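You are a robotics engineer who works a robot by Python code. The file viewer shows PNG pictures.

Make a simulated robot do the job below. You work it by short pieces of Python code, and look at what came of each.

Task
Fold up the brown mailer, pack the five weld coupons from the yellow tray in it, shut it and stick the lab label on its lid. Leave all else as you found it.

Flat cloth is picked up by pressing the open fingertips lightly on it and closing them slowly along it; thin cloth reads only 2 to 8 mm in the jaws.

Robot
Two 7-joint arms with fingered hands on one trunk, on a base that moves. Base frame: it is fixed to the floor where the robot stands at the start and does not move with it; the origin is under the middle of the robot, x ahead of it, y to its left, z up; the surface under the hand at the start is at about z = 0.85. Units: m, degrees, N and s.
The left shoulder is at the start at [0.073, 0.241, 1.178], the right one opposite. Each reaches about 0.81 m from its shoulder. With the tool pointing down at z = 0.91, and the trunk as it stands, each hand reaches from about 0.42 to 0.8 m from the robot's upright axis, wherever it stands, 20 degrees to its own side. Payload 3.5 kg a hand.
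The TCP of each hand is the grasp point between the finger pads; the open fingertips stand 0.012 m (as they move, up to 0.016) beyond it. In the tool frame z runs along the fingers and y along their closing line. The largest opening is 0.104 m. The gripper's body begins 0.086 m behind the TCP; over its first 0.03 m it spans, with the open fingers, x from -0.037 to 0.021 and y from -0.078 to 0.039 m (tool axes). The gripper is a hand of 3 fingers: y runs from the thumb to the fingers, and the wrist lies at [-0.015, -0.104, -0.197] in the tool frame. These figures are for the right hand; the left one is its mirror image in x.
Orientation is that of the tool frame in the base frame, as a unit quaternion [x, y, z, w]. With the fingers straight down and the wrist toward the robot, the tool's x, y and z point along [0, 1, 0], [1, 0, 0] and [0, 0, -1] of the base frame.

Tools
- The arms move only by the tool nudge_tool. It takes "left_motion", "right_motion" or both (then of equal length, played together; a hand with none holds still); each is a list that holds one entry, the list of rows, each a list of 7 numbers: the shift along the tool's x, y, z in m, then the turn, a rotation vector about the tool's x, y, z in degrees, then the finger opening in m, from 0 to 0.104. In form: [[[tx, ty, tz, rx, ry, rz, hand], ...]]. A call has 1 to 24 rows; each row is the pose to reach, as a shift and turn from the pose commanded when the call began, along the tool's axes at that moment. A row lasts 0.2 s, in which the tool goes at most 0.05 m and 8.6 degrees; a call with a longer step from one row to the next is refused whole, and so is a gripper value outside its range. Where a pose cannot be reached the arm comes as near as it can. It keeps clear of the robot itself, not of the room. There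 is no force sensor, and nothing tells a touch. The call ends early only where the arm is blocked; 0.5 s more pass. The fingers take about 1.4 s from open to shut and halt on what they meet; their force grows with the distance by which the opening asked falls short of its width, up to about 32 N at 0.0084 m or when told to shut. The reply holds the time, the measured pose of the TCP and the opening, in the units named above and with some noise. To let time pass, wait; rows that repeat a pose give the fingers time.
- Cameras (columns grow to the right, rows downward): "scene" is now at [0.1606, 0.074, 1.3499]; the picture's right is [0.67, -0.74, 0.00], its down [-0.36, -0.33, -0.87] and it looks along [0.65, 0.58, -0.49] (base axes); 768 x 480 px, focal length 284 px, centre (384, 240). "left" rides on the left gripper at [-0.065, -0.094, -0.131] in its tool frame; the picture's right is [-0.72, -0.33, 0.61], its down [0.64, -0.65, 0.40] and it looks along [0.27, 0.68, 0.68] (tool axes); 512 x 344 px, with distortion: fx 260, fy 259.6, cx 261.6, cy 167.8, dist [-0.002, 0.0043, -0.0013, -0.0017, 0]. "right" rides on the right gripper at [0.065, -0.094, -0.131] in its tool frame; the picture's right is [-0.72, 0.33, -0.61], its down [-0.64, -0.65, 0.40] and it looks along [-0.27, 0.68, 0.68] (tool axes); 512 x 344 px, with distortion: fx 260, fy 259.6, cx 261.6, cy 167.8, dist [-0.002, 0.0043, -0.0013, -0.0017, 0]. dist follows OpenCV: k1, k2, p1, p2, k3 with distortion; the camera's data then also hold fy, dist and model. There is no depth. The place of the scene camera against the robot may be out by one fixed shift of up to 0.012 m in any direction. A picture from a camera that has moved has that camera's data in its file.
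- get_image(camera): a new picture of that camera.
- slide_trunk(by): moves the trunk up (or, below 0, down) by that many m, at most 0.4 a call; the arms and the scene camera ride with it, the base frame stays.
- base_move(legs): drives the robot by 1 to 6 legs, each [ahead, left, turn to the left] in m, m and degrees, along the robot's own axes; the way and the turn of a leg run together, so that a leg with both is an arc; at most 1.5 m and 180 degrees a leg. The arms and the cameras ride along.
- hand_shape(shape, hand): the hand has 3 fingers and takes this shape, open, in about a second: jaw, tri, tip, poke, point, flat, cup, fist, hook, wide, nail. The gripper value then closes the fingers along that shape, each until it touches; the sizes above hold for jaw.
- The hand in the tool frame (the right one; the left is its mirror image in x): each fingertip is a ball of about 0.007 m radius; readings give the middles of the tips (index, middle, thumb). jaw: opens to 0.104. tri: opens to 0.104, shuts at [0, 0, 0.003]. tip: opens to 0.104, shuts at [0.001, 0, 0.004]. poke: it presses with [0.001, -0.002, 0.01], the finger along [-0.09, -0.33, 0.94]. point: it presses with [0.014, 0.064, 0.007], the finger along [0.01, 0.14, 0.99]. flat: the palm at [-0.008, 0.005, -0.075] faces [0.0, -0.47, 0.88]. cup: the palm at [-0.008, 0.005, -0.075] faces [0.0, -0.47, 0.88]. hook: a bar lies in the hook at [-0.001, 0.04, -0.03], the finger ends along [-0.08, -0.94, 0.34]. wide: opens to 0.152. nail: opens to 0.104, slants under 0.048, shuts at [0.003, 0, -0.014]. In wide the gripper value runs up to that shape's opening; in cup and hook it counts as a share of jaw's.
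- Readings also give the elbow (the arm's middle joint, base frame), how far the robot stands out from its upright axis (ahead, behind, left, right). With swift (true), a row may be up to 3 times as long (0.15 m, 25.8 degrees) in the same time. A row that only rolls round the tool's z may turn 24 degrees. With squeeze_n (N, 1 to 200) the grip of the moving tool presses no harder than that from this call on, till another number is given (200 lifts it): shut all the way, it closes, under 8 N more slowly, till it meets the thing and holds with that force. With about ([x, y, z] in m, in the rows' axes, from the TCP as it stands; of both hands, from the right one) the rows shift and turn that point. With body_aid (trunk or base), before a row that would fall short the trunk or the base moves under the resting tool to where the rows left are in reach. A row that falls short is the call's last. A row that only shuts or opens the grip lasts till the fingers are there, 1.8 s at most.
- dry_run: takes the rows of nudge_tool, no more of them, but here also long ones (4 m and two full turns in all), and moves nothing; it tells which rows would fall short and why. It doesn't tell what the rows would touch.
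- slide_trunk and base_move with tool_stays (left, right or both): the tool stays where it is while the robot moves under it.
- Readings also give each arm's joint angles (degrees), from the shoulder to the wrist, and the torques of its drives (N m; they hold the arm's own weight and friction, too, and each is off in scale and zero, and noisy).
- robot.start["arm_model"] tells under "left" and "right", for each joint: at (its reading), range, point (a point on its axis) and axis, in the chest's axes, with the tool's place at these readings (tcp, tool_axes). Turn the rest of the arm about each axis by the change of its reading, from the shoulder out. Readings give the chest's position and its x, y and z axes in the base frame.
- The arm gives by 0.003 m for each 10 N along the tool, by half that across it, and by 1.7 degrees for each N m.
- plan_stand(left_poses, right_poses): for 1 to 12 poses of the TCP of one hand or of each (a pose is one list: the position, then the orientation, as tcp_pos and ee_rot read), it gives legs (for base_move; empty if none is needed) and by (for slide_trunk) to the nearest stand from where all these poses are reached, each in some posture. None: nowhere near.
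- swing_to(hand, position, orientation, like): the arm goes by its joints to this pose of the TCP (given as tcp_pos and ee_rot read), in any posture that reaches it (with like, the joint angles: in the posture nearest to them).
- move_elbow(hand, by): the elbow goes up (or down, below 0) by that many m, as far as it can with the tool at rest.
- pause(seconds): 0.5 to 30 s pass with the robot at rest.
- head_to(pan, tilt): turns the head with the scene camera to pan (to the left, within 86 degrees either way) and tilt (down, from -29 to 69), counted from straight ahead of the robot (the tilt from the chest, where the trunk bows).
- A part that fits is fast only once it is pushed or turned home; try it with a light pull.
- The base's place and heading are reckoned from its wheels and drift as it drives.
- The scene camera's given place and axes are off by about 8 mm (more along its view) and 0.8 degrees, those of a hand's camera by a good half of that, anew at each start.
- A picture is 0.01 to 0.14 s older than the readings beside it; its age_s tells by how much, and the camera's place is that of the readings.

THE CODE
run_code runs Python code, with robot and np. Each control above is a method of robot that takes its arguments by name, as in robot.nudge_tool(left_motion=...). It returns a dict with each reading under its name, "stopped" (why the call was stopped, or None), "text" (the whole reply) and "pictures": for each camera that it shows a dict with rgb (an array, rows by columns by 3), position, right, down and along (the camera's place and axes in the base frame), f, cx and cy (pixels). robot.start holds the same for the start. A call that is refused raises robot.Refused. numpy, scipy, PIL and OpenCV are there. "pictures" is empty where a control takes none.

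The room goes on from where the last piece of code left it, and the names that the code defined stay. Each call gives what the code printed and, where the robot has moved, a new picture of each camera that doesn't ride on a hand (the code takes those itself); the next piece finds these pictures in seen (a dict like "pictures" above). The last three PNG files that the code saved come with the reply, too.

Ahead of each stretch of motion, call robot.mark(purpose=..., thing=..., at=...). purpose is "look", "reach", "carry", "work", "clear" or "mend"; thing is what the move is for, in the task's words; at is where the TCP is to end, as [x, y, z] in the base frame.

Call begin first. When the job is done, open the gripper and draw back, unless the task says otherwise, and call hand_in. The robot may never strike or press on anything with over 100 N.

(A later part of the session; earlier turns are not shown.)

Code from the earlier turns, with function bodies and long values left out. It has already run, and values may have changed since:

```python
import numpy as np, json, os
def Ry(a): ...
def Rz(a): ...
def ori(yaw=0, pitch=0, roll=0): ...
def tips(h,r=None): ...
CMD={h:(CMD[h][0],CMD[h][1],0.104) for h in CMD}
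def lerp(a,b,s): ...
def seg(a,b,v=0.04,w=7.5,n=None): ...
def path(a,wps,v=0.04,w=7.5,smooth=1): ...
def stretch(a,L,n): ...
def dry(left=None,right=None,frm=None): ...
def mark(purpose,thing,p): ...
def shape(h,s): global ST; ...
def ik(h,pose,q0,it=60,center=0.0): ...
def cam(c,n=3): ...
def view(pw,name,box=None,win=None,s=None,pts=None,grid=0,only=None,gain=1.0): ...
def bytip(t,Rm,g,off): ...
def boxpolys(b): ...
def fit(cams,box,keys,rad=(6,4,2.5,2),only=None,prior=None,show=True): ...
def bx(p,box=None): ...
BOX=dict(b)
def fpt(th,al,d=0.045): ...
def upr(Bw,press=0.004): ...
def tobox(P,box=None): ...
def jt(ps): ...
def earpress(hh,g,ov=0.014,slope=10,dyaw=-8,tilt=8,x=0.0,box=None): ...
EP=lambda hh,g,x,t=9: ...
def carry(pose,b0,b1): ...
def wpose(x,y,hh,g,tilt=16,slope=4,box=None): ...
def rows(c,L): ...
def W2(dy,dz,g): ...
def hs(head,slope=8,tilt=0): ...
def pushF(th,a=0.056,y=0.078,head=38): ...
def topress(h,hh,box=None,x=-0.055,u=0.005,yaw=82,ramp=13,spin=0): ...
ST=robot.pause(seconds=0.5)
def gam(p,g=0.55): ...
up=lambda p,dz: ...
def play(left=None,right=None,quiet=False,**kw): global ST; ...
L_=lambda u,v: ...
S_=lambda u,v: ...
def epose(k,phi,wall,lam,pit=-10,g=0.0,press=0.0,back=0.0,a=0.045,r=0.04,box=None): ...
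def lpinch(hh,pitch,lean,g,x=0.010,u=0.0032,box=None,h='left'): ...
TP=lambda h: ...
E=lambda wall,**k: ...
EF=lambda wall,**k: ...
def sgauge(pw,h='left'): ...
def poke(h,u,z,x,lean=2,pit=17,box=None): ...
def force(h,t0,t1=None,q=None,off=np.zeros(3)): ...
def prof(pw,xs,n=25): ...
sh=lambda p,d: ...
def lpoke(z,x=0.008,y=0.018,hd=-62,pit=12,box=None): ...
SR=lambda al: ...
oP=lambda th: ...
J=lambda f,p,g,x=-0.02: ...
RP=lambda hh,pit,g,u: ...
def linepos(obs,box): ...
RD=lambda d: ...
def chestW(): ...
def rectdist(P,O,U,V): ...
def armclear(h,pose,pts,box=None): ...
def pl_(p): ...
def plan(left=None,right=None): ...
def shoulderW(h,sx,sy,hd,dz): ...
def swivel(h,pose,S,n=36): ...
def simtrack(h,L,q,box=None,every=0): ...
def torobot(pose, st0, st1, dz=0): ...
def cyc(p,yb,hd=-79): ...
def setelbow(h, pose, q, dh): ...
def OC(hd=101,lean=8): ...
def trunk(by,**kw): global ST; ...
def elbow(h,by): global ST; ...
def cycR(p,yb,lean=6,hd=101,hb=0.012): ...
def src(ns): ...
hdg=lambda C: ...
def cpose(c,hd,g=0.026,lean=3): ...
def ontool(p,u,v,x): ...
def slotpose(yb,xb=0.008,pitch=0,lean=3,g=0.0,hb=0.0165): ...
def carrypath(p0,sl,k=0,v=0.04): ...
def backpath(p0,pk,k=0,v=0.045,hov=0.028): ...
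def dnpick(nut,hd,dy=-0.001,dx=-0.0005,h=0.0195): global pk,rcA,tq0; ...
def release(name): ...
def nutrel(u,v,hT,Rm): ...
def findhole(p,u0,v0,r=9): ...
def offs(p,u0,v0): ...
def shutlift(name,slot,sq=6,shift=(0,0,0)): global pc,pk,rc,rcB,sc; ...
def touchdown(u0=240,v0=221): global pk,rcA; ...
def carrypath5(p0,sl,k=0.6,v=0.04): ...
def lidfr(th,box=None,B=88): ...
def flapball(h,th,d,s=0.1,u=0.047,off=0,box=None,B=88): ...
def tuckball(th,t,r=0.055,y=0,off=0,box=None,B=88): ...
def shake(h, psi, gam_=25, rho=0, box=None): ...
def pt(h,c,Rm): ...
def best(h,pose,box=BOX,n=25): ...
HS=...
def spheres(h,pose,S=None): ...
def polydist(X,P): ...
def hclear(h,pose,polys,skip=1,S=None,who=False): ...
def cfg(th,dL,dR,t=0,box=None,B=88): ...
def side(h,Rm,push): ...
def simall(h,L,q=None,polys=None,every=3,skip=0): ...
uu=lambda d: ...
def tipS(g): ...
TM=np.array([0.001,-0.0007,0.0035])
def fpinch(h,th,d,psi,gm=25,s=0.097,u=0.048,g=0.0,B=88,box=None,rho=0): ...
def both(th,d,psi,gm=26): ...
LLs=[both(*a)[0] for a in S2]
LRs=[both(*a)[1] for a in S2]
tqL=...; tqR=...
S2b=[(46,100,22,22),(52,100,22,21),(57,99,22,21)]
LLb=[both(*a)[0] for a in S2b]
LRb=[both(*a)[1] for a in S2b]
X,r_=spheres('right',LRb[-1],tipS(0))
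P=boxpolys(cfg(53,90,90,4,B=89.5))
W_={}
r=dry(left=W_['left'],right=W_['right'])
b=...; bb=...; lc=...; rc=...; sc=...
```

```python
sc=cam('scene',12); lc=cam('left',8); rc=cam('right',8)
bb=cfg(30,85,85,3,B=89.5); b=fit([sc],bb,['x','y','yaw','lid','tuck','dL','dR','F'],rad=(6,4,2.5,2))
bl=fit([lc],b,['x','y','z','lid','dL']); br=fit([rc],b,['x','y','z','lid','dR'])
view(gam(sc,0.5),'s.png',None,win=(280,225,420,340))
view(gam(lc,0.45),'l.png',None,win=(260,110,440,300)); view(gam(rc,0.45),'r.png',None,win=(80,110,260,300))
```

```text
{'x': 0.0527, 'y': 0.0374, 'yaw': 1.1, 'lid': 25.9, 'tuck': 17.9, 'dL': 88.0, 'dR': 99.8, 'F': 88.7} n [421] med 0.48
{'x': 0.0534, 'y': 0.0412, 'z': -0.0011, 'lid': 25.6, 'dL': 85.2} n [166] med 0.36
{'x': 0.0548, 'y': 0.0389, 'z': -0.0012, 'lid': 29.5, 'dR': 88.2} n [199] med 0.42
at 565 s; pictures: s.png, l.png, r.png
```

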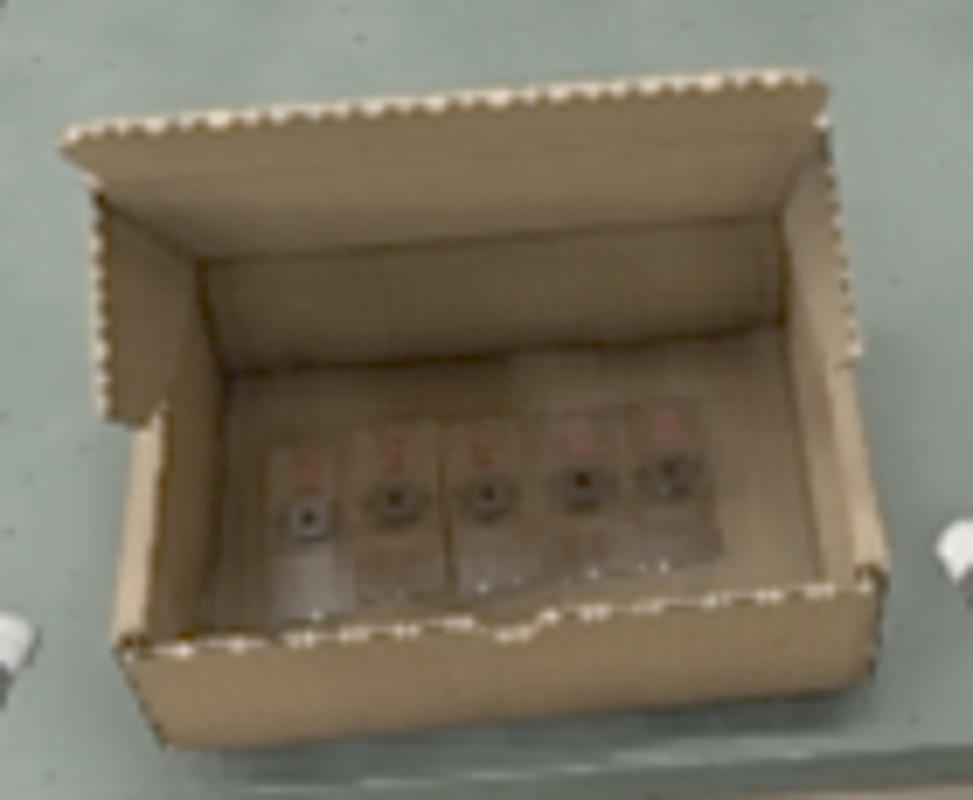

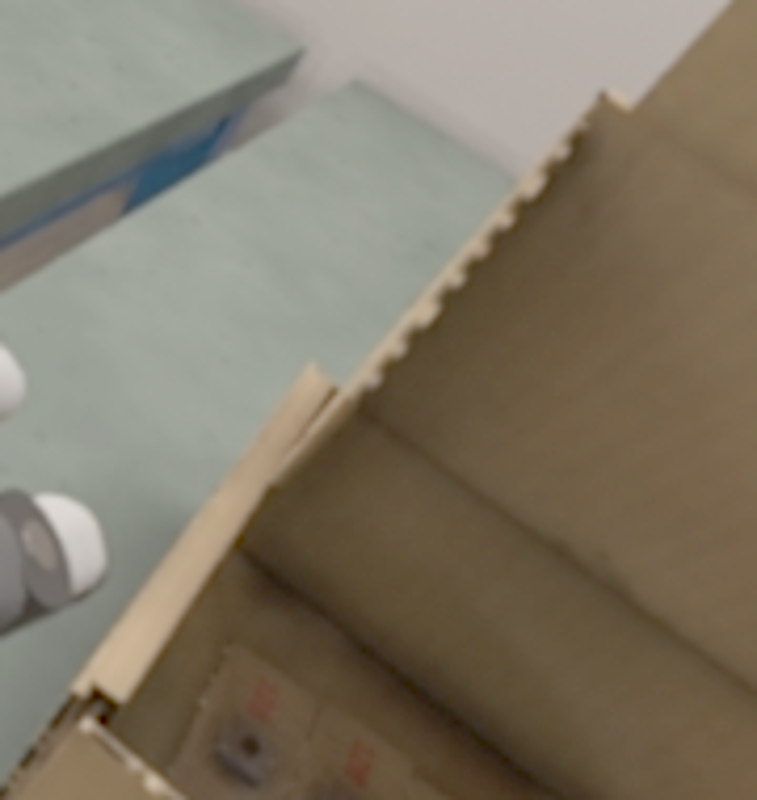

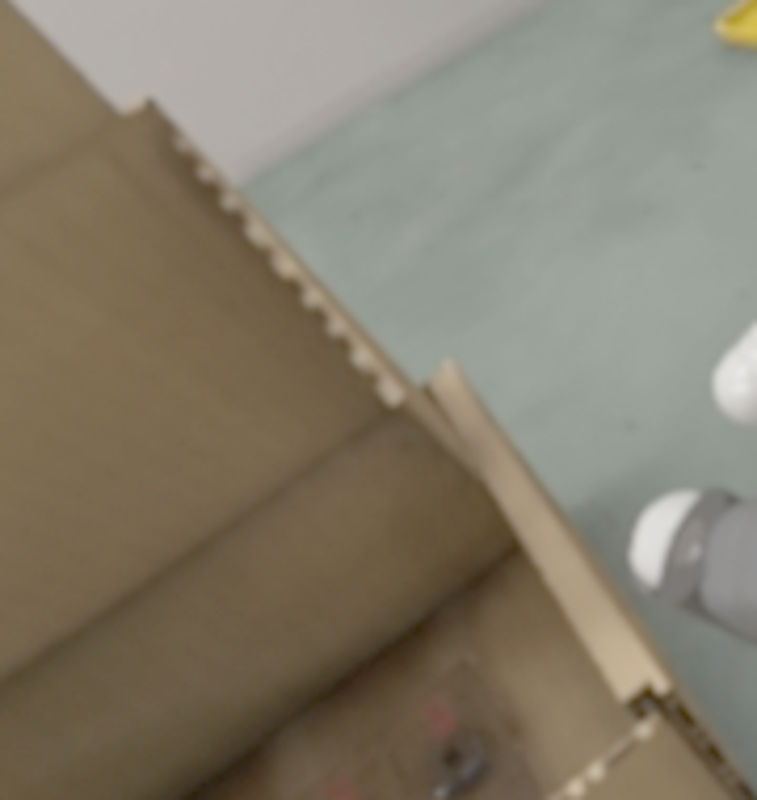

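```python
BOX.update(x=0.0535,y=0.0392,yaw=1.3,B=89.5,F=87)
def pusho(lean,hd=68,pit=36): return Rz(BOX['yaw'])@Ry(-lean)@ori(hd,pit)
# (lid, tuck, lean)
S3=[(30,3,12),(38,7,10),(47,13,7),(56,20,3),(64,27,0),(70,35,-3),(71,43,-6),(68,52,-8),(63,62,-11),(59,72,-14),(56,82,-17),(54,92,-20),(53,102,-23),(53,111,-25)]
def s3pose(th,t,lean,off=0,y=0.075,r0=0.062):
    rel=(th+t-33)-(12-lean); r_=r0-0.0073*np.radians(rel)
    return pt('right',tuckball(th,t,r_,y,off,B=89.5),pusho(lean))
P3=[s3pose(*a) for a in S3]
# lean sign check: wrist position
for a,p in zip(S3,P3):
    P=boxpolys(cfg(a[0],90,90,a[1],B=89.5)); print(a,np.round(tobox(p[0]),3),'wrist',np.round(tobox(spheres('right',p)[0][16]),2),hclear('right',p,P,2,who=True))
P0=boxpolys(cfg(30,88,88,3,B=89.5))
RS=shake('left',72,35,0); stop=pt('left',bx([0.0845,0.097,0.052]),RS); print('stop',hclear('left',stop,P0,1,who=True),hclear('left',stop,P0,2,who=True))
cL=(CMD['left'][0],CMD['left'][1],0.104); cR=(CMD['right'][0],CMD['right'][1],0.104)
LL=path(cL,[pt('left',bx([0.0,0.165,0.1]),lerp(cL,stop,0.6)[1]),pt('left',bx([0.085,0.16,0.08]),RS),pt('left',bx([0.098,0.125,0.06]),RS),pt('left',bx([0.094,0.099,0.052]),RS),stop],v=0.03)
simall('left',LL,polys=P0,every=2)
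pre=s3pose(30,3,12,off=0.012)
LR=path(cR,[pt('right',bx([-0.085,-0.15,0.21]),lerp(cR,pre,0.35)[1]),pt('right',bx([-0.06,-0.07,0.295]),lerp(cR,pre,0.75)[1]),pt('right',bx([-0.025,0.04,0.3]),pre[1]),pre],v=0.04,w=8.3)
q=simall('right',LR,polys=P0,every=2); simall('right',P3,q=q,every=3)
XL,rL=spheres('left',stop); print('hands',min((np.linalg.norm(XL[:,None]-spheres('right',p)[0][None],axis=2)-rL[:,None]-HS[:,3][None]).min() for p in P3))
```

```text
(30, 3, 12) [-0.024  0.073  0.258] wrist [-0.1  -0.12  0.34] (0.0082, 'tuck', 10)
(38, 7, 10) [-0.051  0.073  0.239] wrist [-0.13 -0.12  0.33] (0.0091, 'tuck', 10)
(47, 13, 7) [-0.077  0.073  0.212] wrist [-0.15 -0.12  0.3 ] (0.0114, 'tuck', 10)
(56, 20, 3) [-0.098  0.073  0.18 ] wrist [-0.16 -0.12  0.27] (0.0153, 'tuck', 10)
(64, 27, 0) [-0.11   0.073  0.147] wrist [-0.17 -0.12  0.25] (0.0194, 'tuck', 10)
(70, 35, -3) [-0.115  0.073  0.12 ] wrist [-0.17 -0.12  0.22] (0.0234, 'tuck', 10)
(71, 43, -6) [-0.113  0.073  0.109] wrist [-0.16 -0.12  0.21] (0.0253, 'tuck', 10)
(68, 52, -8) [-0.108  0.073  0.111] wrist [-0.15 -0.12  0.22] (0.0259, 'tuck', 10)
(63, 62, -11) [-0.101  0.073  0.118] wrist [-0.14 -0.12  0.23] (0.023, 'tuck', 6)
(59, 72, -14) [-0.093  0.073  0.122] wrist [-0.13 -0.12  0.23] (0.0176, 'tuck', 6)
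(56, 82, -17) [-0.084  0.073  0.124] wrist [-0.11 -0.12  0.24] (0.0091, 'lid', 7)
(54, 92, -20) [-0.076  0.073  0.123] wrist [-0.1  -0.12  0.24] (-0.0007, 'lid', 7)
(53, 102, -23) [-0.068  0.073  0.12 ] wrist [-0.09 -0.12  0.23] (-0.0067, 'lid', 7)
(53, 111, -25) [-0.06   0.073  0.117] wrist [-0.07 -0.12  0.23] (-0.0056, 'tuck', 6)
stop (-0.0023, 'oL', 10) (-0.0023, 'oL', 10)
    0 [-0.019  0.191  0.119] [ -3  37 -40 119 -38 -49 142] elb [-0.43  0.42  0.23] 0.501 (0.0474, 'dL', 0)
    2 [0.026 0.202 0.106] [  9  43 -43 109 -24 -35 137] elb [-0.38  0.44  0.25] 0.507 (0.045, 'dL', 0)
    4 [0.076 0.206 0.093] [ 26  45 -54  94  -9 -20 130] elb [-0.32  0.45  0.28] 0.511 (0.042, 'oL', 0)
    6 [0.128 0.2   0.079] [ 47  41 -76  73   6  -4 124] elb [-0.25  0.43  0.31] 0.509 (0.0315, 'oL', 0)
    8 [0.145 0.168 0.061] [ 47  33 -75  65   4  -3 123] elb [-0.23  0.4   0.29] 0.48 (0.0127, 'oL', 0)
    10 [0.135 0.141 0.052] [ 43  30 -71  66   2  -7 122] elb [-0.24  0.39  0.28] 0.453 (-0.0023, 'oL', 10)
left 11 {'cl': (-0.0023, 'oL', 10), 'bd': np.float64(0.453), 'mg': 25, 'e': np.float64(0.0002), 'dq': 12}
    0 [-0.033 -0.111  0.14 ] [  7  41 -61 124 -49 -69 153] elb [-0.35 -0.41  0.24] 0.208 (0.0533, 'dR', 0)
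    2 [-0.032 -0.113  0.168] [ 10  48 -62 127 -51 -63 148] elb [-0.34 -0.43  0.26] 0.212 (0.0581, 'dR', 0)
    4 [-0.03  -0.115  0.196] [ 14  55 -63 130 -53 -55 143] elb [-0.33 -0.46  0.29] 0.217 (0.0727, 'dR', 0)
    6 [-0.025 -0.103  0.225] [ 20  60 -64 132 -52 -46 136] elb [-0.32 -0.47  0.32] 0.231 (0.0594, 'tuck', 0)
    8 [-0.017 -0.076  0.253] [ 30  61 -66 132 -46 -36 123] elb [-0.29 -0.47  0.33] 0.253 (0.0334, 'tuck', 0)
    10 [-0.009 -0.049  0.282] [ 45  60 -72 131 -34 -27 108] elb [-0.26 -0.47  0.36] 0.272 (0.0286, 'tuck', 0)
    12 [ 0.004 -0.007  0.298] [ 63  55 -84 126 -20 -21  92] elb [-0.21 -0.45  0.39] 0.268 (0.0334, 'tuck', 0)
    14 [0.02  0.048 0.301] [ 80  44 -96 117 -12 -15  83] elb [-0.15 -0.41  0.43] 0.262 (0.0328, 'tuck', 0)
    16 [0.033 0.094 0.284] [  83   33 -100  107  -11  -12   80] elb [-0.13 -0.36  0.43] 0.256 (0.02, 'tuck', 0)
    17 [0.038 0.111 0.265] [ 79  30 -99 102 -13 -11  79] elb [-0.12 -0.34  0.41] 0.25 (0.0106, 'tuck', 10)
right 18 {'cl': (0.0106, 'tuck', 10), 'bd': np.float64(0.208), 'mg': 12, 'e': np.float64(0.0), 'dq': 9}
    0 [0.028 0.111 0.258] [ 78  30 -98 104 -14 -13  79] elb [-0.12 -0.34  0.41] 0.251 (9,)
    3 [-0.046  0.11   0.18 ] [ 65  31 -99 109 -18 -18  79] elb [-0.15 -0.35  0.35] 0.251 (9,)
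    6 [-0.061  0.109  0.109] [ 55  29 -96  99 -21 -10  82] elb [-0.17 -0.34  0.31] 0.239 (9,)
    9 [-0.041  0.11   0.122] [  64   27 -101   95  -11   -5   88] elb [-0.14 -0.33  0.34] 0.23 (9,)
    12 [-0.016  0.11   0.12 ] [  70   23 -106   85   -4    4   94] elb [-0.13 -0.31  0.36] 0.218 (9,)
    13 [-0.008  0.11   0.117] [  71   22 -107   82   -3    7   96] elb [-0.12 -0.3   0.37] 0.215 (9,)
right 14 {'cl': (9,), 'bd': np.float64(0.215), 'mg': 34, 'e': np.float64(0.0), 'dq': 5}
hands 0.03402337826700367
at 565 s; pictures: none, as the robot has not moved
```

```python
def pusho(lean,hd=66,pit=27): return Rz(BOX['yaw'])@Ry(-lean)@ori(hd,pit)
S3=[(30,3,0),(38,7,1),(47,13,3),(56,20,6),(64,27,9),(70,35,12),(71,43,15),(68,52,18),(63,62,21),(59,72,24),(56,82,27),(54,92,30),(53,102,33),(53,111,35)]
def s3pose(th,t,lean,off=0,y=0.072,r0=0.0615):
    rel=(th+t-33)-lean; r_=r0-0.0073*np.radians(rel)
    return pt('right',tuckball(th,t,r_,y,off,B=89.5),pusho(lean))
P3=[s3pose(*a) for a in S3]
for a,p in zip(S3,P3):
    P=boxpolys(cfg(a[0],90,90,a[1],B=89.5)); push=(p[0]-s3pose(*a,off=0.01)[0])/0.01
    print(a,np.round(tobox(p[0]),3),'wrist',np.round(tobox(spheres('right',p)[0][16]),2),hclear('right',p,P,2,who=True),np.round(side('right',p[1],push),2))
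for psi,gm in [(78,42),(82,45),(76,50),(84,38)]:
    RS=shake('left',psi,gm,0); stop=pt('left',bx([0.0845,0.097,0.054]),RS); q,e,pts=ik('left',stop,[43,30,-71,66,2,-7,122])
    print(psi,gm,'stop',hclear('left',stop,P0,1,who=True),hclear('left',stop,P0,3,who=True),np.round(q),e,np.round(side('left',RS,np.array([-1.,0,0])),2))
pre=s3pose(30,3,0,off=0.012)
LR=path(cR,[pt('right',bx([-0.085,-0.15,0.21]),lerp(cR,pre,0.35)[1]),pt('right',bx([-0.06,-0.07,0.295]),lerp(cR,pre,0.75)[1]),pt('right',bx([-0.02,0.04,0.3]),pre[1]),pre],v=0.04,w=8.3)
q=simall('right',LR,polys=P0,every=4); simall('right',P3,q=q,every=3)
```

```text
(30, 3, 0) [-0.023  0.07   0.258] wrist [-0.08 -0.1   0.39] (0.0165, 'tuck', 10) [-0.41  0.42]
(38, 7, 1) [-0.05   0.07   0.239] wrist [-0.11 -0.1   0.37] (0.0174, 'tuck', 10) [-0.38  0.59]
(47, 13, 3) [-0.076  0.07   0.212] wrist [-0.14 -0.1   0.34] (0.019, 'tuck', 10) [-0.33  0.75]
(56, 20, 6) [-0.097  0.07   0.18 ] wrist [-0.17 -0.1   0.3 ] (0.0214, 'tuck', 10) [-0.26  0.88]
(64, 27, 9) [-0.11   0.07   0.148] wrist [-0.19 -0.1   0.27] (0.0241, 'tuck', 10) [-0.19  0.96]
(70, 35, 12) [-0.114  0.07   0.121] wrist [-0.2  -0.1   0.23] (0.0269, 'tuck', 10) [-0.11  0.99]
(71, 43, 15) [-0.113  0.07   0.11 ] wrist [-0.2  -0.1   0.22] (0.0286, 'tuck', 10) [-0.07  1.  ]
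(68, 52, 18) [-0.109  0.07   0.112] wrist [-0.21 -0.1   0.22] (0.0293, 'tuck', 10) [-0.05  0.99]
(63, 62, 21) [-0.101  0.07   0.12 ] wrist [-0.2  -0.1   0.22] (0.0297, 'tuck', 10) [-0.03  0.99]
(59, 72, 24) [-0.094  0.07   0.124] wrist [-0.2  -0.1   0.22] (0.0303, 'tuck', 10) [-0.01  0.98]
(56, 82, 27) [-0.086  0.07   0.125] wrist [-0.2  -0.1   0.21] (0.0309, 'tuck', 10) [0.02 0.97]
(54, 92, 30) [-0.078  0.07   0.125] wrist [-0.19 -0.1   0.21] (0.0314, 'tuck', 10) [0.06 0.95]
(53, 102, 33) [-0.07   0.07   0.122] wrist [-0.19 -0.1   0.2 ] (0.0307, 'tuck', 6) [0.1  0.91]
(53, 111, 35) [-0.063  0.07   0.119] wrist [-0.19 -0.1   0.19] (0.027, 'tuck', 6) [0.15 0.85]
78 42 stop (0.0024, 'oL', 10) (0.0024, 'oL', 10) [ 56.  32. -90.  66.  10.  -7. 122.] 4.376178383854915e-06 [-0.97  0.17]
82 45 stop (0.0035, 'dL', 17) (0.0035, 'dL', 17) [ 63.  31. -99.  65.  14.  -4. 122.] 5.528697638743113e-05 [-0.97  0.23]
76 50 stop (-0.0097, 'lid', 17) (-0.0097, 'lid', 17) [ 62.  31. -96.  71.  15. -18. 119.] 2.7182230477832354e-05 [-0.96  0.18]
84 38 stop (0.0046, 'oL', 10) (0.0046, 'oL', 10) [ 58.  30. -94.  58.  10.   8. 124.] 1.8441285089669294e-05 [-0.97  0.24]
    0 [-0.033 -0.111  0.143] [  8  42 -61 125 -46 -68 151] elb [-0.35 -0.41  0.24] 0.207 (0.0532, 'dR', 0)
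    4 [-0.029 -0.112  0.21 ] [ 20  61 -63 134 -39 -49 135] elb [-0.32 -0.48  0.32] 0.218 (0.0727, 'tuck', 0)
    8 [-0.013 -0.062  0.268] [ 49  62 -73 134  -9 -32 101] elb [-0.26 -0.48  0.37] 0.262 (0.0276, 'tuck', 0)
    12 [0.015 0.021 0.3  ] [ 88  46 -99 119  27 -20  67] elb [-0.16 -0.42  0.46] 0.274 (0.0317, 'tuck', 0)
    16 [0.039 0.109 0.265] [  96   24 -111   99   36  -11   58] elb [-0.1  -0.31  0.49] 0.276 (0.0119, 'tuck', 0)
right 17 {'cl': (0.0119, 'tuck', 0), 'bd': np.float64(0.207), 'mg': 9, 'e': np.float64(0.0001), 'dq': 11}
    0 [0.029 0.109 0.258] [  93   25 -109  101   34  -13   58] elb [-0.11 -0.32  0.48] 0.273 (9,)
    3 [-0.045  0.107  0.18 ] [ 67  29 -97 112   6 -28  56] elb [-0.14 -0.34  0.36] 0.252 (9,)
    6 [-0.061  0.107  0.11 ] [ 48  28 -91 106 -18 -25  55] elb [-0.19 -0.34  0.28] 0.256 (9,)
    9 [-0.042  0.107  0.124] [ 45  28 -87 105 -27 -24  53] elb [-0.2  -0.34  0.27] 0.258 (9,)
    12 [-0.018  0.108  0.122] [ 38  26 -80 100 -41 -18  53] elb [-0.22 -0.33  0.25] 0.256 (9,)
    13 [-0.011  0.108  0.119] [ 36  25 -77  97 -45 -15  53] elb [-0.23 -0.32  0.25] 0.256 (9,)
right 14 {'cl': (9,), 'bd': np.float64(0.251), 'mg': 32, 'e': np.float64(0.0001), 'dq': 11}
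at 565 s; pictures: none, as the robot has not moved
```

```python
RS=shake('left',82,35,0); stop=pt('left',bx([0.085,0.097,0.053]),RS)
print([hclear('left',stop,boxpolys(cfg(a[0],90,90,a[1],B=89.5)),3,who=True) for a in S3[::3]])
XL,rL=spheres('left',stop); print('hands',min((np.linalg.norm(XL[:,None]-spheres('right',p)[0][None],axis=2)-rL[:,None]-HS[:,3][None]).min() for p in P3+LR))
LL=path(cL,[pt('left',bx([0.0,0.17,0.1]),lerp(cL,stop,0.6)[1]),pt('left',bx([0.085,0.165,0.08]),RS),pt('left',bx([0.099,0.13,0.06]),RS),pt('left',bx([0.095,0.1,0.053]),RS),stop],v=0.025)
n=max(len(LL),len(LR)); LL=stretch(cL,LL,n); LR=stretch(cR,LR,n)
simall('left',LL,polys=P0,every=4)
print(min((np.linalg.norm(spheres('left',a)[0][:,None]-spheres('right',b_)[0][None],axis=2)-HS[:,3][:,None]-HS[:,3][None]).min() for a,b_ in zip(LL,LR)))
mark('reach','tuck flap of the mailer',pre[0])
shape('left','poke'); shape('right','poke')
r=dry(left=LL,right=LR)
if 'every row' in r['text']:
    play(left=LL,right=LR,squeeze_n=200)
    sc=cam('scene',6); lc=cam('left',4); rc=cam('right',4)
    bb=cfg(30,88,88,3,B=89.5); br=fit([rc],bb,['x','y','lid','tuck'])
    view(gam(sc,0.6),'s.png',bb,win=(220,180,460,360),pts=list(tips('right'))+list(tips('left')))
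    view(gam(lc,0.5),'l.png',bb,pts=list(tips('left'))); view(gam(rc,0.5),'r.png',bb,pts=list(tips('right')))
```

```text
[(0.0035, 'oL', 10), (0.0035, 'oL', 10), (0.0035, 'oL', 10), (0.0035, 'oL', 10), (0.0035, 'oL', 10)]
hands 0.06712861174300508
    0 [-0.024  0.19   0.121] [ -4  37 -40 120 -39 -49 143] elb [-0.43  0.42  0.23] 0.502 (0.0493, 'oL', 0)
    4 [0.044 0.21  0.101] [ 19  48 -50 101 -15 -21 134] elb [-0.35  0.46  0.28] 0.514 (0.0492, 'oL', 0)
    8 [0.11  0.21  0.086] [ 49  45 -80  75   2   3 129] elb [-0.26  0.45  0.32] 0.517 (0.0426, 'oL', 0)
    12 [0.146 0.177 0.062] [ 56  31 -88  53   2  14 131] elb [-0.21  0.39  0.32] 0.489 (0.0176, 'oL', 0)
    16 [0.136 0.142 0.053] [ 53  29 -85  57   2   8 129] elb [-0.21  0.38  0.31] 0.453 (0.0023, 'B', 0)
left 17 {'cl': (0.0023, 'B', 0), 'bd': np.float64(0.453), 'mg': 24, 'e': np.float64(0.0002), 'dq': 8}
0.08167855827750639
every row is in reach
left fingertips at the last pose, as now bent (base frame): [[0.236, 0.756, 0.903], [0.208, 0.794, 0.923], [0.215, 0.783, 0.932]]
right fingertips at the last pose, as now bent (base frame): [[0.155, 0.701, 1.115], [0.165, 0.668, 1.151], [0.145, 0.675, 1.151]]
left tcp [0.1357 0.1428 0.0532] err mm [-0.   1.1  0.1] rot [ 0.1 -0.2  0.1] g 0.0 q [53.6, 30.1, -86.1, 57.9, 3.7, 7.8, 127.3]
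   tips tool [[-0.002, 0.0011, 0.003], [0.0088, -0.0043, -0.0468], [-0.0059, -0.0026, -0.0412]] 
   tips W [[0.1373, 0.1394, 0.0531], [0.1243, 0.1848, 0.0729], [0.128, 0.1722, 0.0817]] tq [12.59, 1.77, 4.3, 1.52, -0.01, 0.5, 0.02] elb [-0.21  0.39  0.31]
right tcp [0.0387 0.1089 0.2652] err mm [-0.5  0.1  0.6] rot [-0.   0.2 -0.1] g 0.0 q [97.0, 24.1, -111.6, 99.3, 35.2, -10.8, 59.5]
   tips tool [[0.0023, 0.0013, 0.0025], [-0.0093, -0.0034, -0.0469], [0.0061, -0.0037, -0.0405]] 
   tips W [[0.0375, 0.1119, 0.2636], [0.038, 0.0829, 0.3054], [0.0248, 0.0913, 0.2996]] tq [10.06, 0.16, 6.7, -0.13, -0.11, 0.48, 0.09] elb [-0.1  -0.31  0.49]
{'x': 0.0523, 'y': 0.0333, 'lid': 31.5, 'tuck': -0.1} n [137] med 0.47
at 572 s; pictures: scene, s.png, l.png, r.png
```

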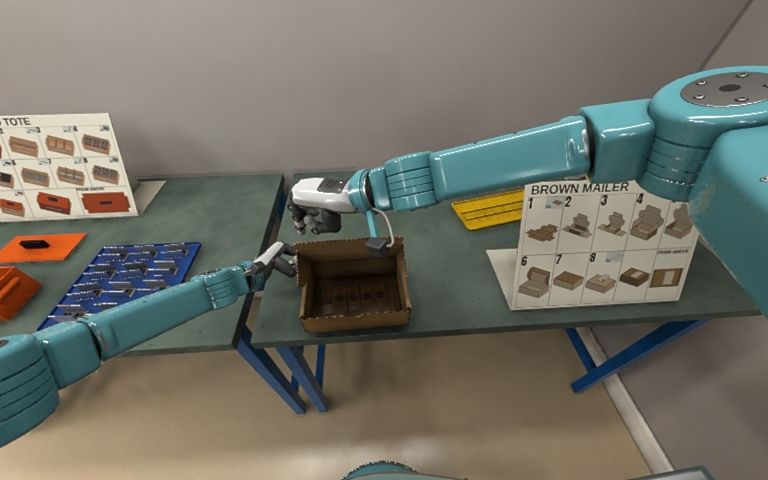

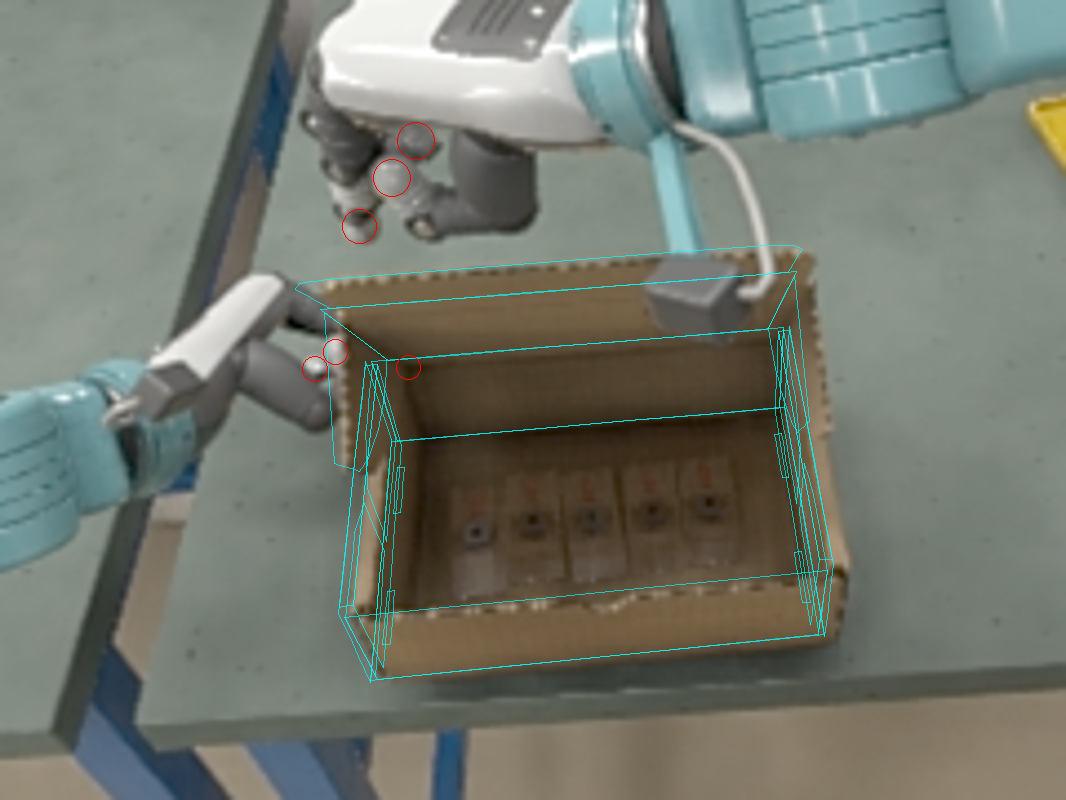

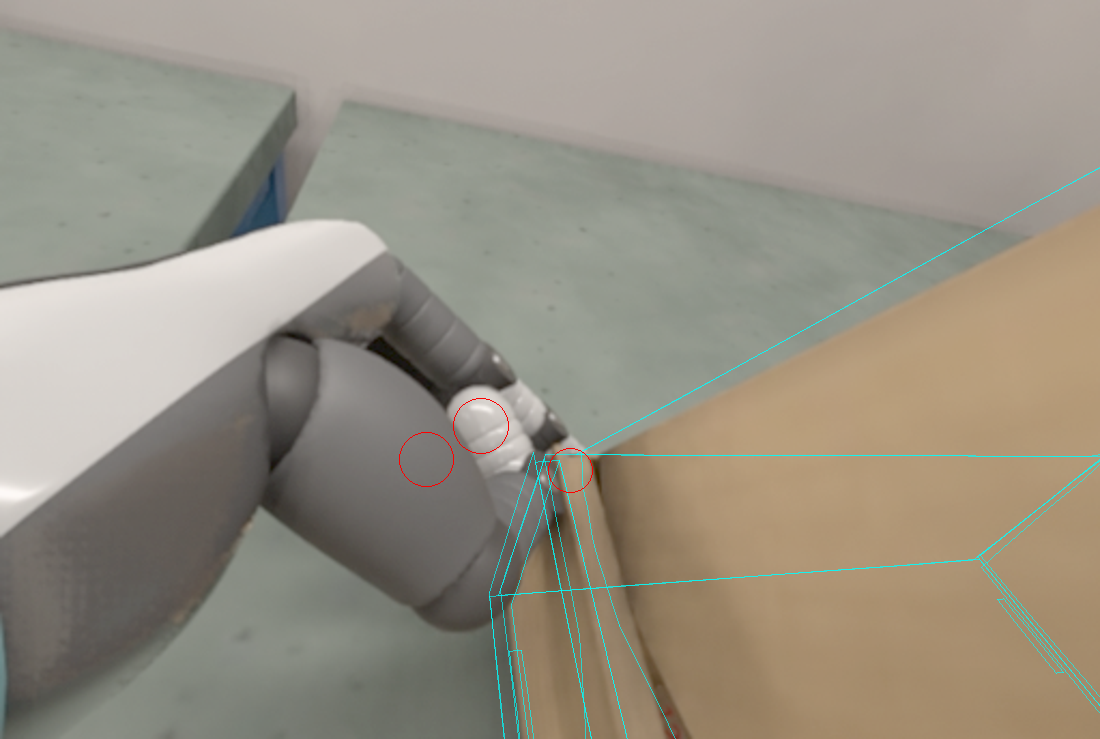

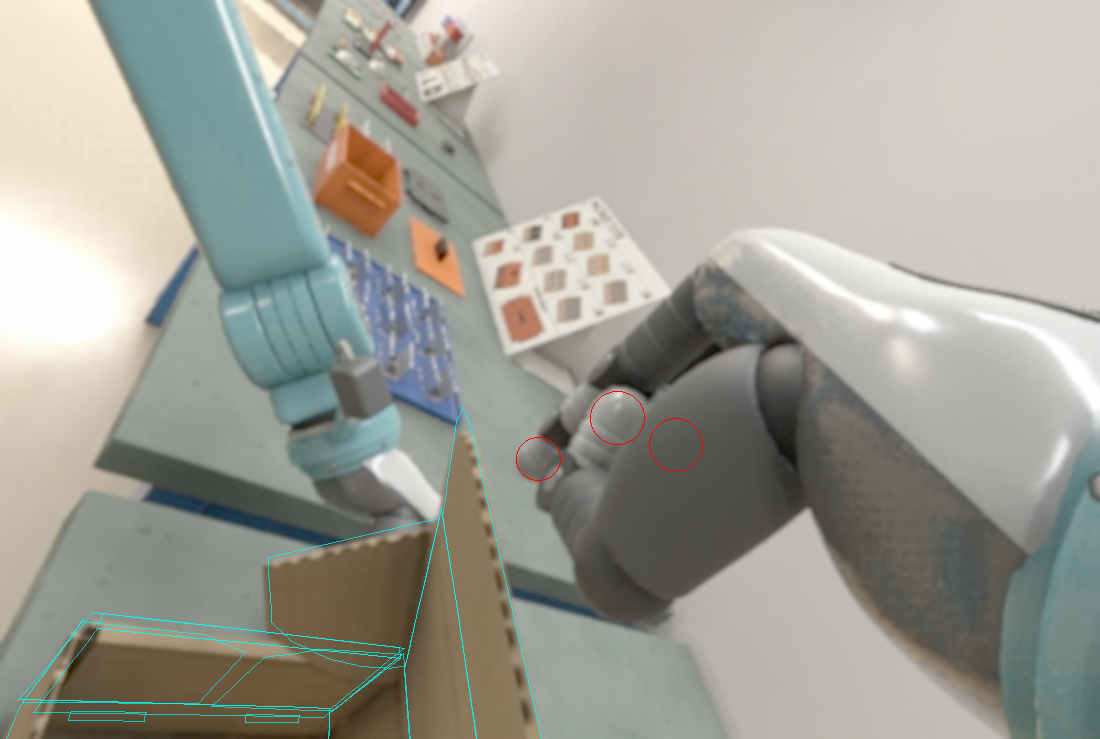

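```python
b=fit([sc],dict(bb,y=0.032,lid=31,tuck=1),['x','y','yaw']); b=fit([sc,rc],b,['x','y','yaw','lid'])
BOX.update(x=b['x'],y=b['y']+0.001,yaw=b['yaw']); print('stop ball',tobox(tips('left')[0]))
S3[0]=(31,1,0)
P3=[s3pose(*a,y=0.076) for a in S3]
tqL=ST['left_joint torques']; tqR=ST['right_joint torques']
mark('work','tuck flap of the mailer',P3[-1][0])
play(right=P3[:6]); print(force('right',tqR),force('left',tqL))
def look3(th,t):
    global sc,rc,b
    sc=cam('scene',6); rc=cam('right',4)
    b=fit([sc,rc],cfg(th,90,90,t,B=89.5),['x','y','yaw','lid','tuck'],rad=(8,6,4,2.5,2))
    Hb,es,en=lidfr(b['lid']-0.5,B=89.5); t_=np.radians(b['tuck']); v=tobox(tips('right')[0],b)-Hb-0.144*es
    print('ball r',round(float(v@(np.cos(t_)*es+np.sin(t_)*en)),4),'off',round(float(v@(np.sin(t_)*es-np.cos(t_)*en)),4),'y',round(v[1],4))
    view(gam(sc,0.6),'s.png',b,win=(240,200,460,380),pts=list(tips('right'))+list(tips('left')))
    view(gam(rc,0.5),'r.png',b,pts=list(tips('right')))
look3(70,35)
```

```text
{'x': 0.05, 'y': 0.0313, 'yaw': 0.4} n [438] med 0.5
{'x': 0.0501, 'y': 0.0324, 'yaw': 0.4, 'lid': 31.0} n [429, 137] med 0.52
stop ball [0.08796292 0.10537222 0.05311537]
right tcp [-0.0663  0.1068  0.123 ] err mm [-1.5  0.1  2.2] rot [0.3 0.1 0. ] g 0.0 q [53.4, 28.4, -95.7, 109.4, -16.4, -28.6, 60.7]
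   tips tool [[0.0019, 0.0005, 0.0018], [-0.0093, -0.0034, -0.0469], [0.0061, -0.0037, -0.0405]] 
   tips W [[-0.0672, 0.1087, 0.1214], [-0.0758, 0.0805, 0.162], [-0.0874, 0.0892, 0.1536]] tq [6.5, 0.35, 4.27, 3.82, -0.1, 0.28, 0.06] elb [-0.17 -0.34  0.3 ]
(array([-11.8,  -9.4,   4.7]), array([ 0.8,  0.2, -0.5, -0.4,  0.7,  1.4,  0.3])) (array([-1.7,  0.9,  1.5]), array([ 0.3, -0. , -0.4, -0.1,  0. ,  0.1,  0.1]))
{'x': 0.0501, 'y': 0.0338, 'yaw': 0.3, 'lid': 70.3, 'tuck': 38.4} n [240, 56] med 0.53
ball r 0.0542 off 0.0148 y 0.0756
at 574 s; pictures: scene, s.png, r.png
```

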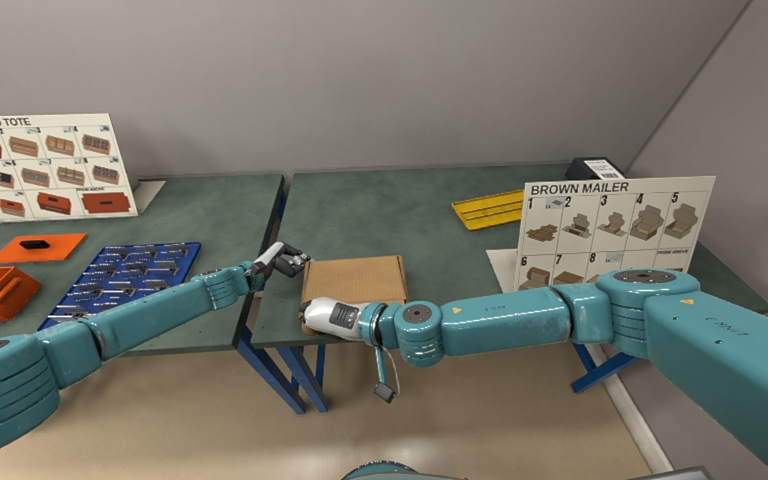

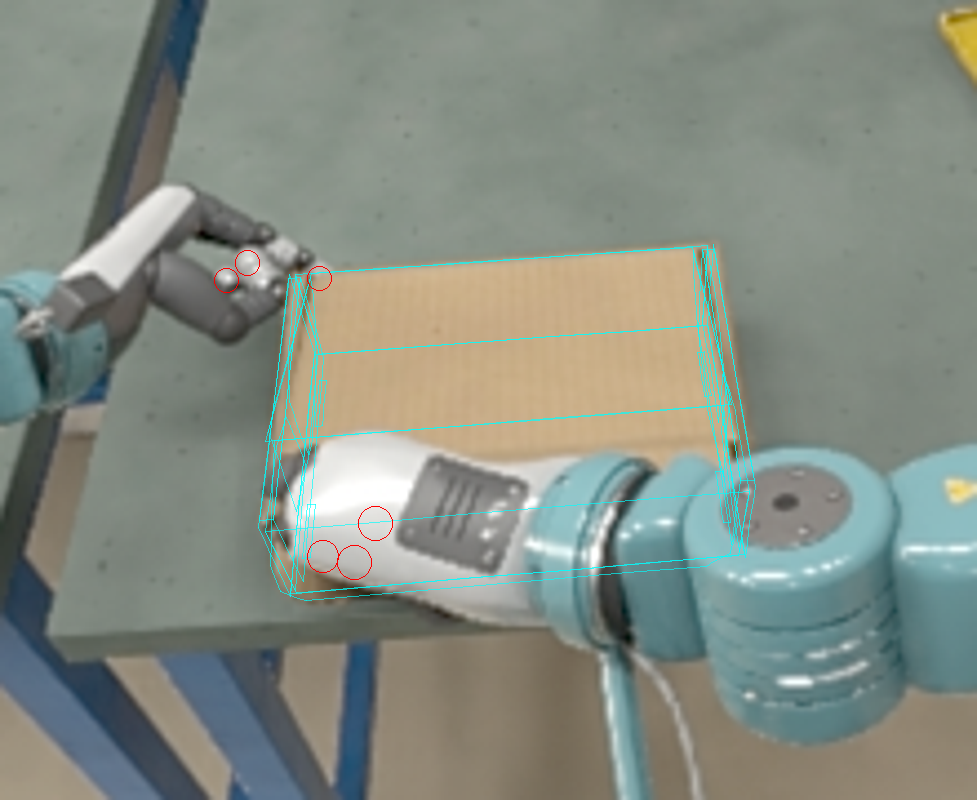

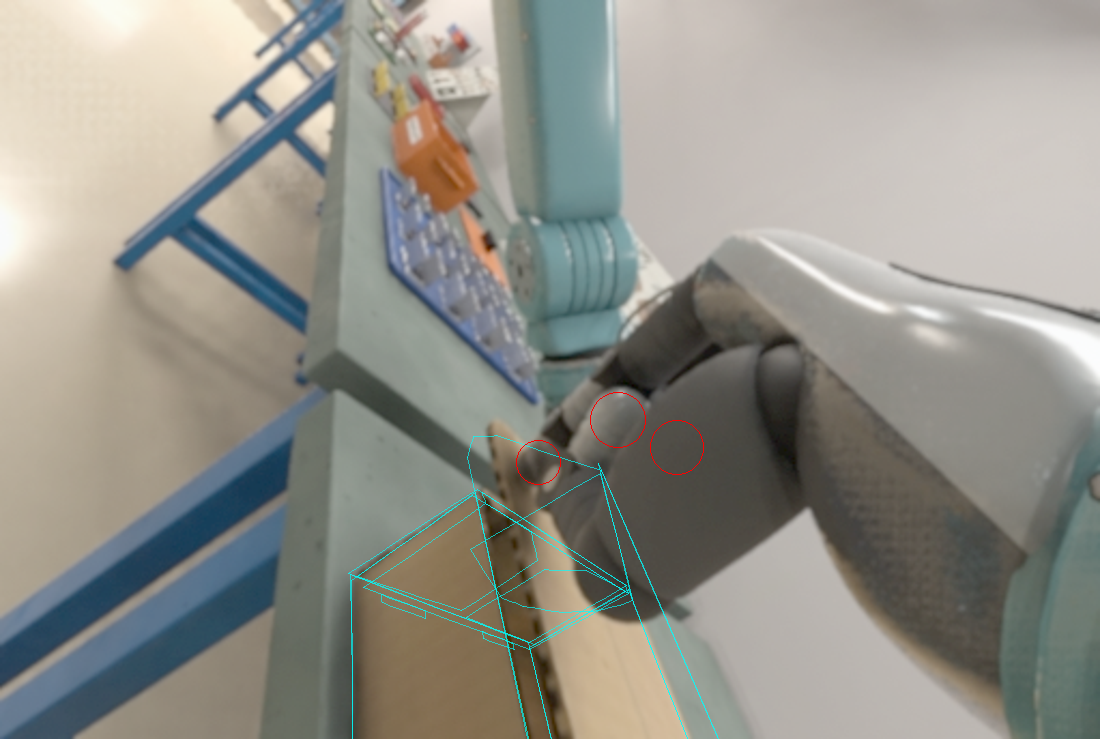

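```python
lc=cam('left',4)
for th,t in [(74,15),(78,10),(80,5)]:
    b=fit([sc,rc,lc],cfg(th,90,90,t,B=89.5),['x','y','lid','tuck'],rad=(6,4,2.5,2))
    Hb,es,en=lidfr(b['lid']-0.5,B=89.5); t_=np.radians(b['tuck']); v=tobox(tips('right')[0],b)-Hb-0.144*es
    print('ball r',round(float(v@(np.cos(t_)*es+np.sin(t_)*en)),4),'off',round(float(v@(np.sin(t_)*es-np.cos(t_)*en)),4))
view(gam(rc,0.5),'r.png',b,win=(150,150,350,344),pts=list(tips('right')),only=('lid','tuck','F'))
view(gam(lc,0.5),'l.png',b,pts=list(tips('right')))
view(gam(rc,0.5),'r2.png',None,win=(150,150,350,344))
```

```text
{'x': 0.052, 'y': 0.0346, 'lid': 73.4, 'tuck': 20.4} n [252, 72, 82] med 0.71
ball r 0.0552 off 0.0077
{'x': 0.052, 'y': 0.0345, 'lid': 80.3, 'tuck': 4.3} n [274, 58, 90] med 0.73
ball r 0.0534 off 0.016
{'x': 0.052, 'y': 0.0345, 'lid': 80.3, 'tuck': 4.4} n [275, 58, 90] med 0.75
ball r 0.0534 off 0.0161
at 574 s; pictures: r.png, l.png, r2.png
```

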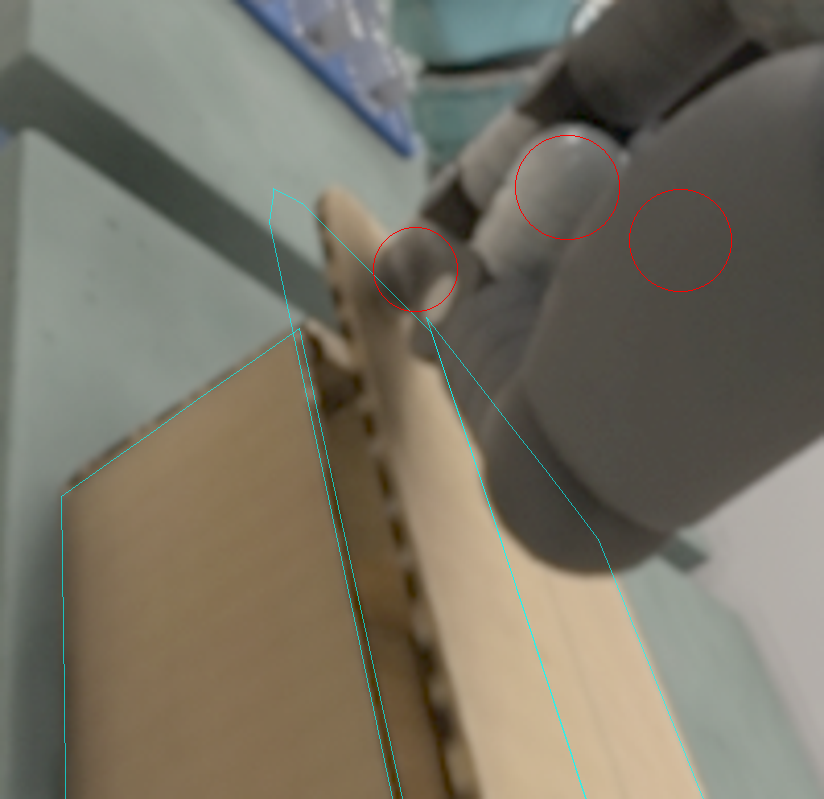

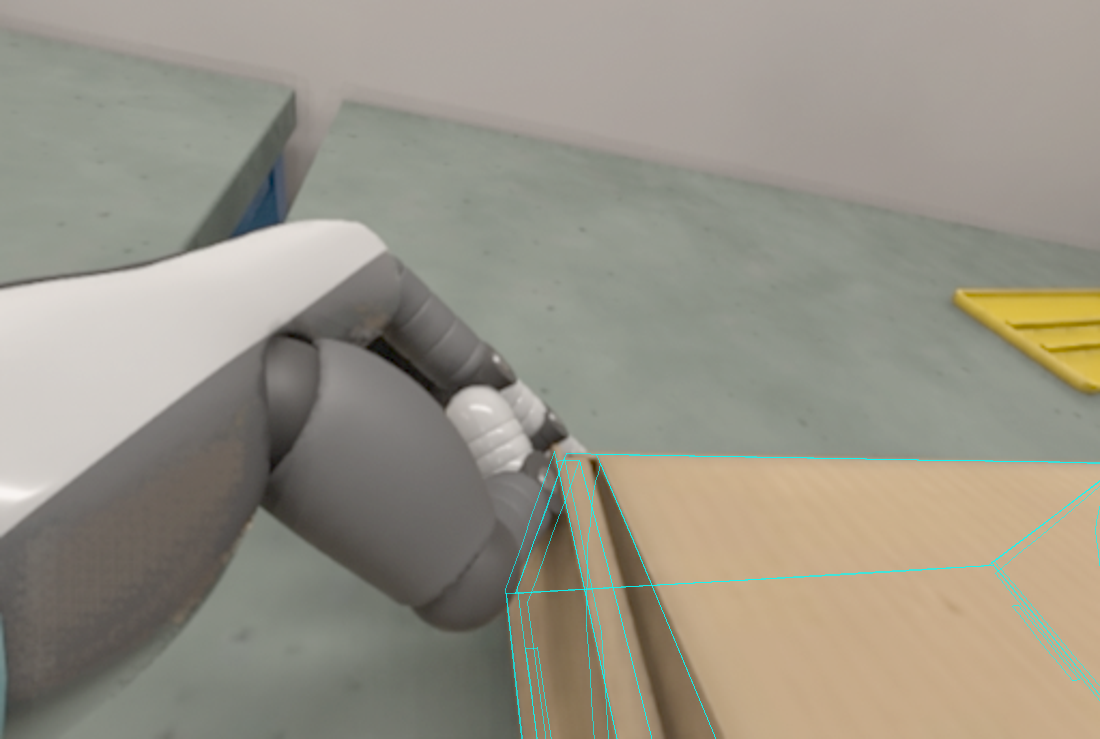

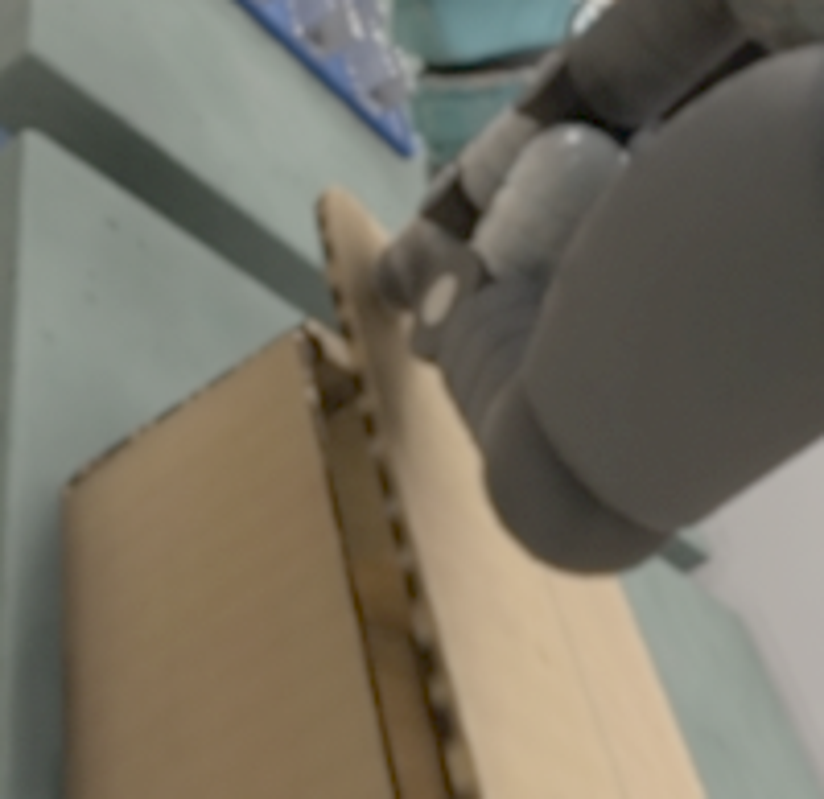

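```python
BOX.update(x=0.0525,y=0.034,yaw=0.4)
def s3pose(th,t,lean,off=0,y=0.075,r0=0.0625,B=87):
    rel=(th+t-33)-lean; r_=r0-0.0073*np.radians(rel)
    return pt('right',tuckball(th,t,r_,y,off,B=B),pusho(lean))
S3b=[(72,38,14),(71,46,16),(69,54,18),(66,62,21)]
L=[s3pose(*a) for a in S3b]; print([np.round(p[0]-CMD['right'][0],4) for p in L])
play(right=L); print(force('right',tqR),force('left',tqL))
look3(67,56)
```

```text
[array([ 0.004 , -0.0005, -0.0097]), array([ 0.007 , -0.0005, -0.0136]), array([ 0.0111, -0.0005, -0.0139]), array([ 0.0161, -0.0004, -0.0109])]
right tcp [-0.048   0.1068  0.1102] err mm [0.7 0.6 0.3] rot [-0.2 -0.1  0.1] g 0.0 q [46.8, 27.6, -91.3, 104.8, -28.9, -25.7, 58.9]
   tips tool [[0.002, -0.0008, 0.003], [-0.0093, -0.0034, -0.0469], [0.0061, -0.0037, -0.0405]] 
   tips W [[-0.0484, 0.1082, 0.1068], [-0.0636, 0.0808, 0.1473], [-0.0737, 0.0894, 0.1372]] tq [7.19, -0.56, 4.51, 4.52, -0.22, 0.06, 0.15] elb [-0.19 -0.33  0.28]
(array([-12.6,  -8.5,   7. ]), array([ 0.6,  0.3, -0.1, -0.4,  0.4,  1.9,  0.2])) (array([-0.2,  0.2,  0.1]), array([ 0.2, -0. , -0.3, -0.1,  0. ,  0.2,  0. ]))
{'x': 0.0498, 'y': 0.0335, 'yaw': 0.6, 'lid': 72.5, 'tuck': 37.7} n [275, 48] med 0.53
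ball r 0.0369 off 0.0004 y 0.0756
at 575 s; pictures: scene, s.png, r.png
```

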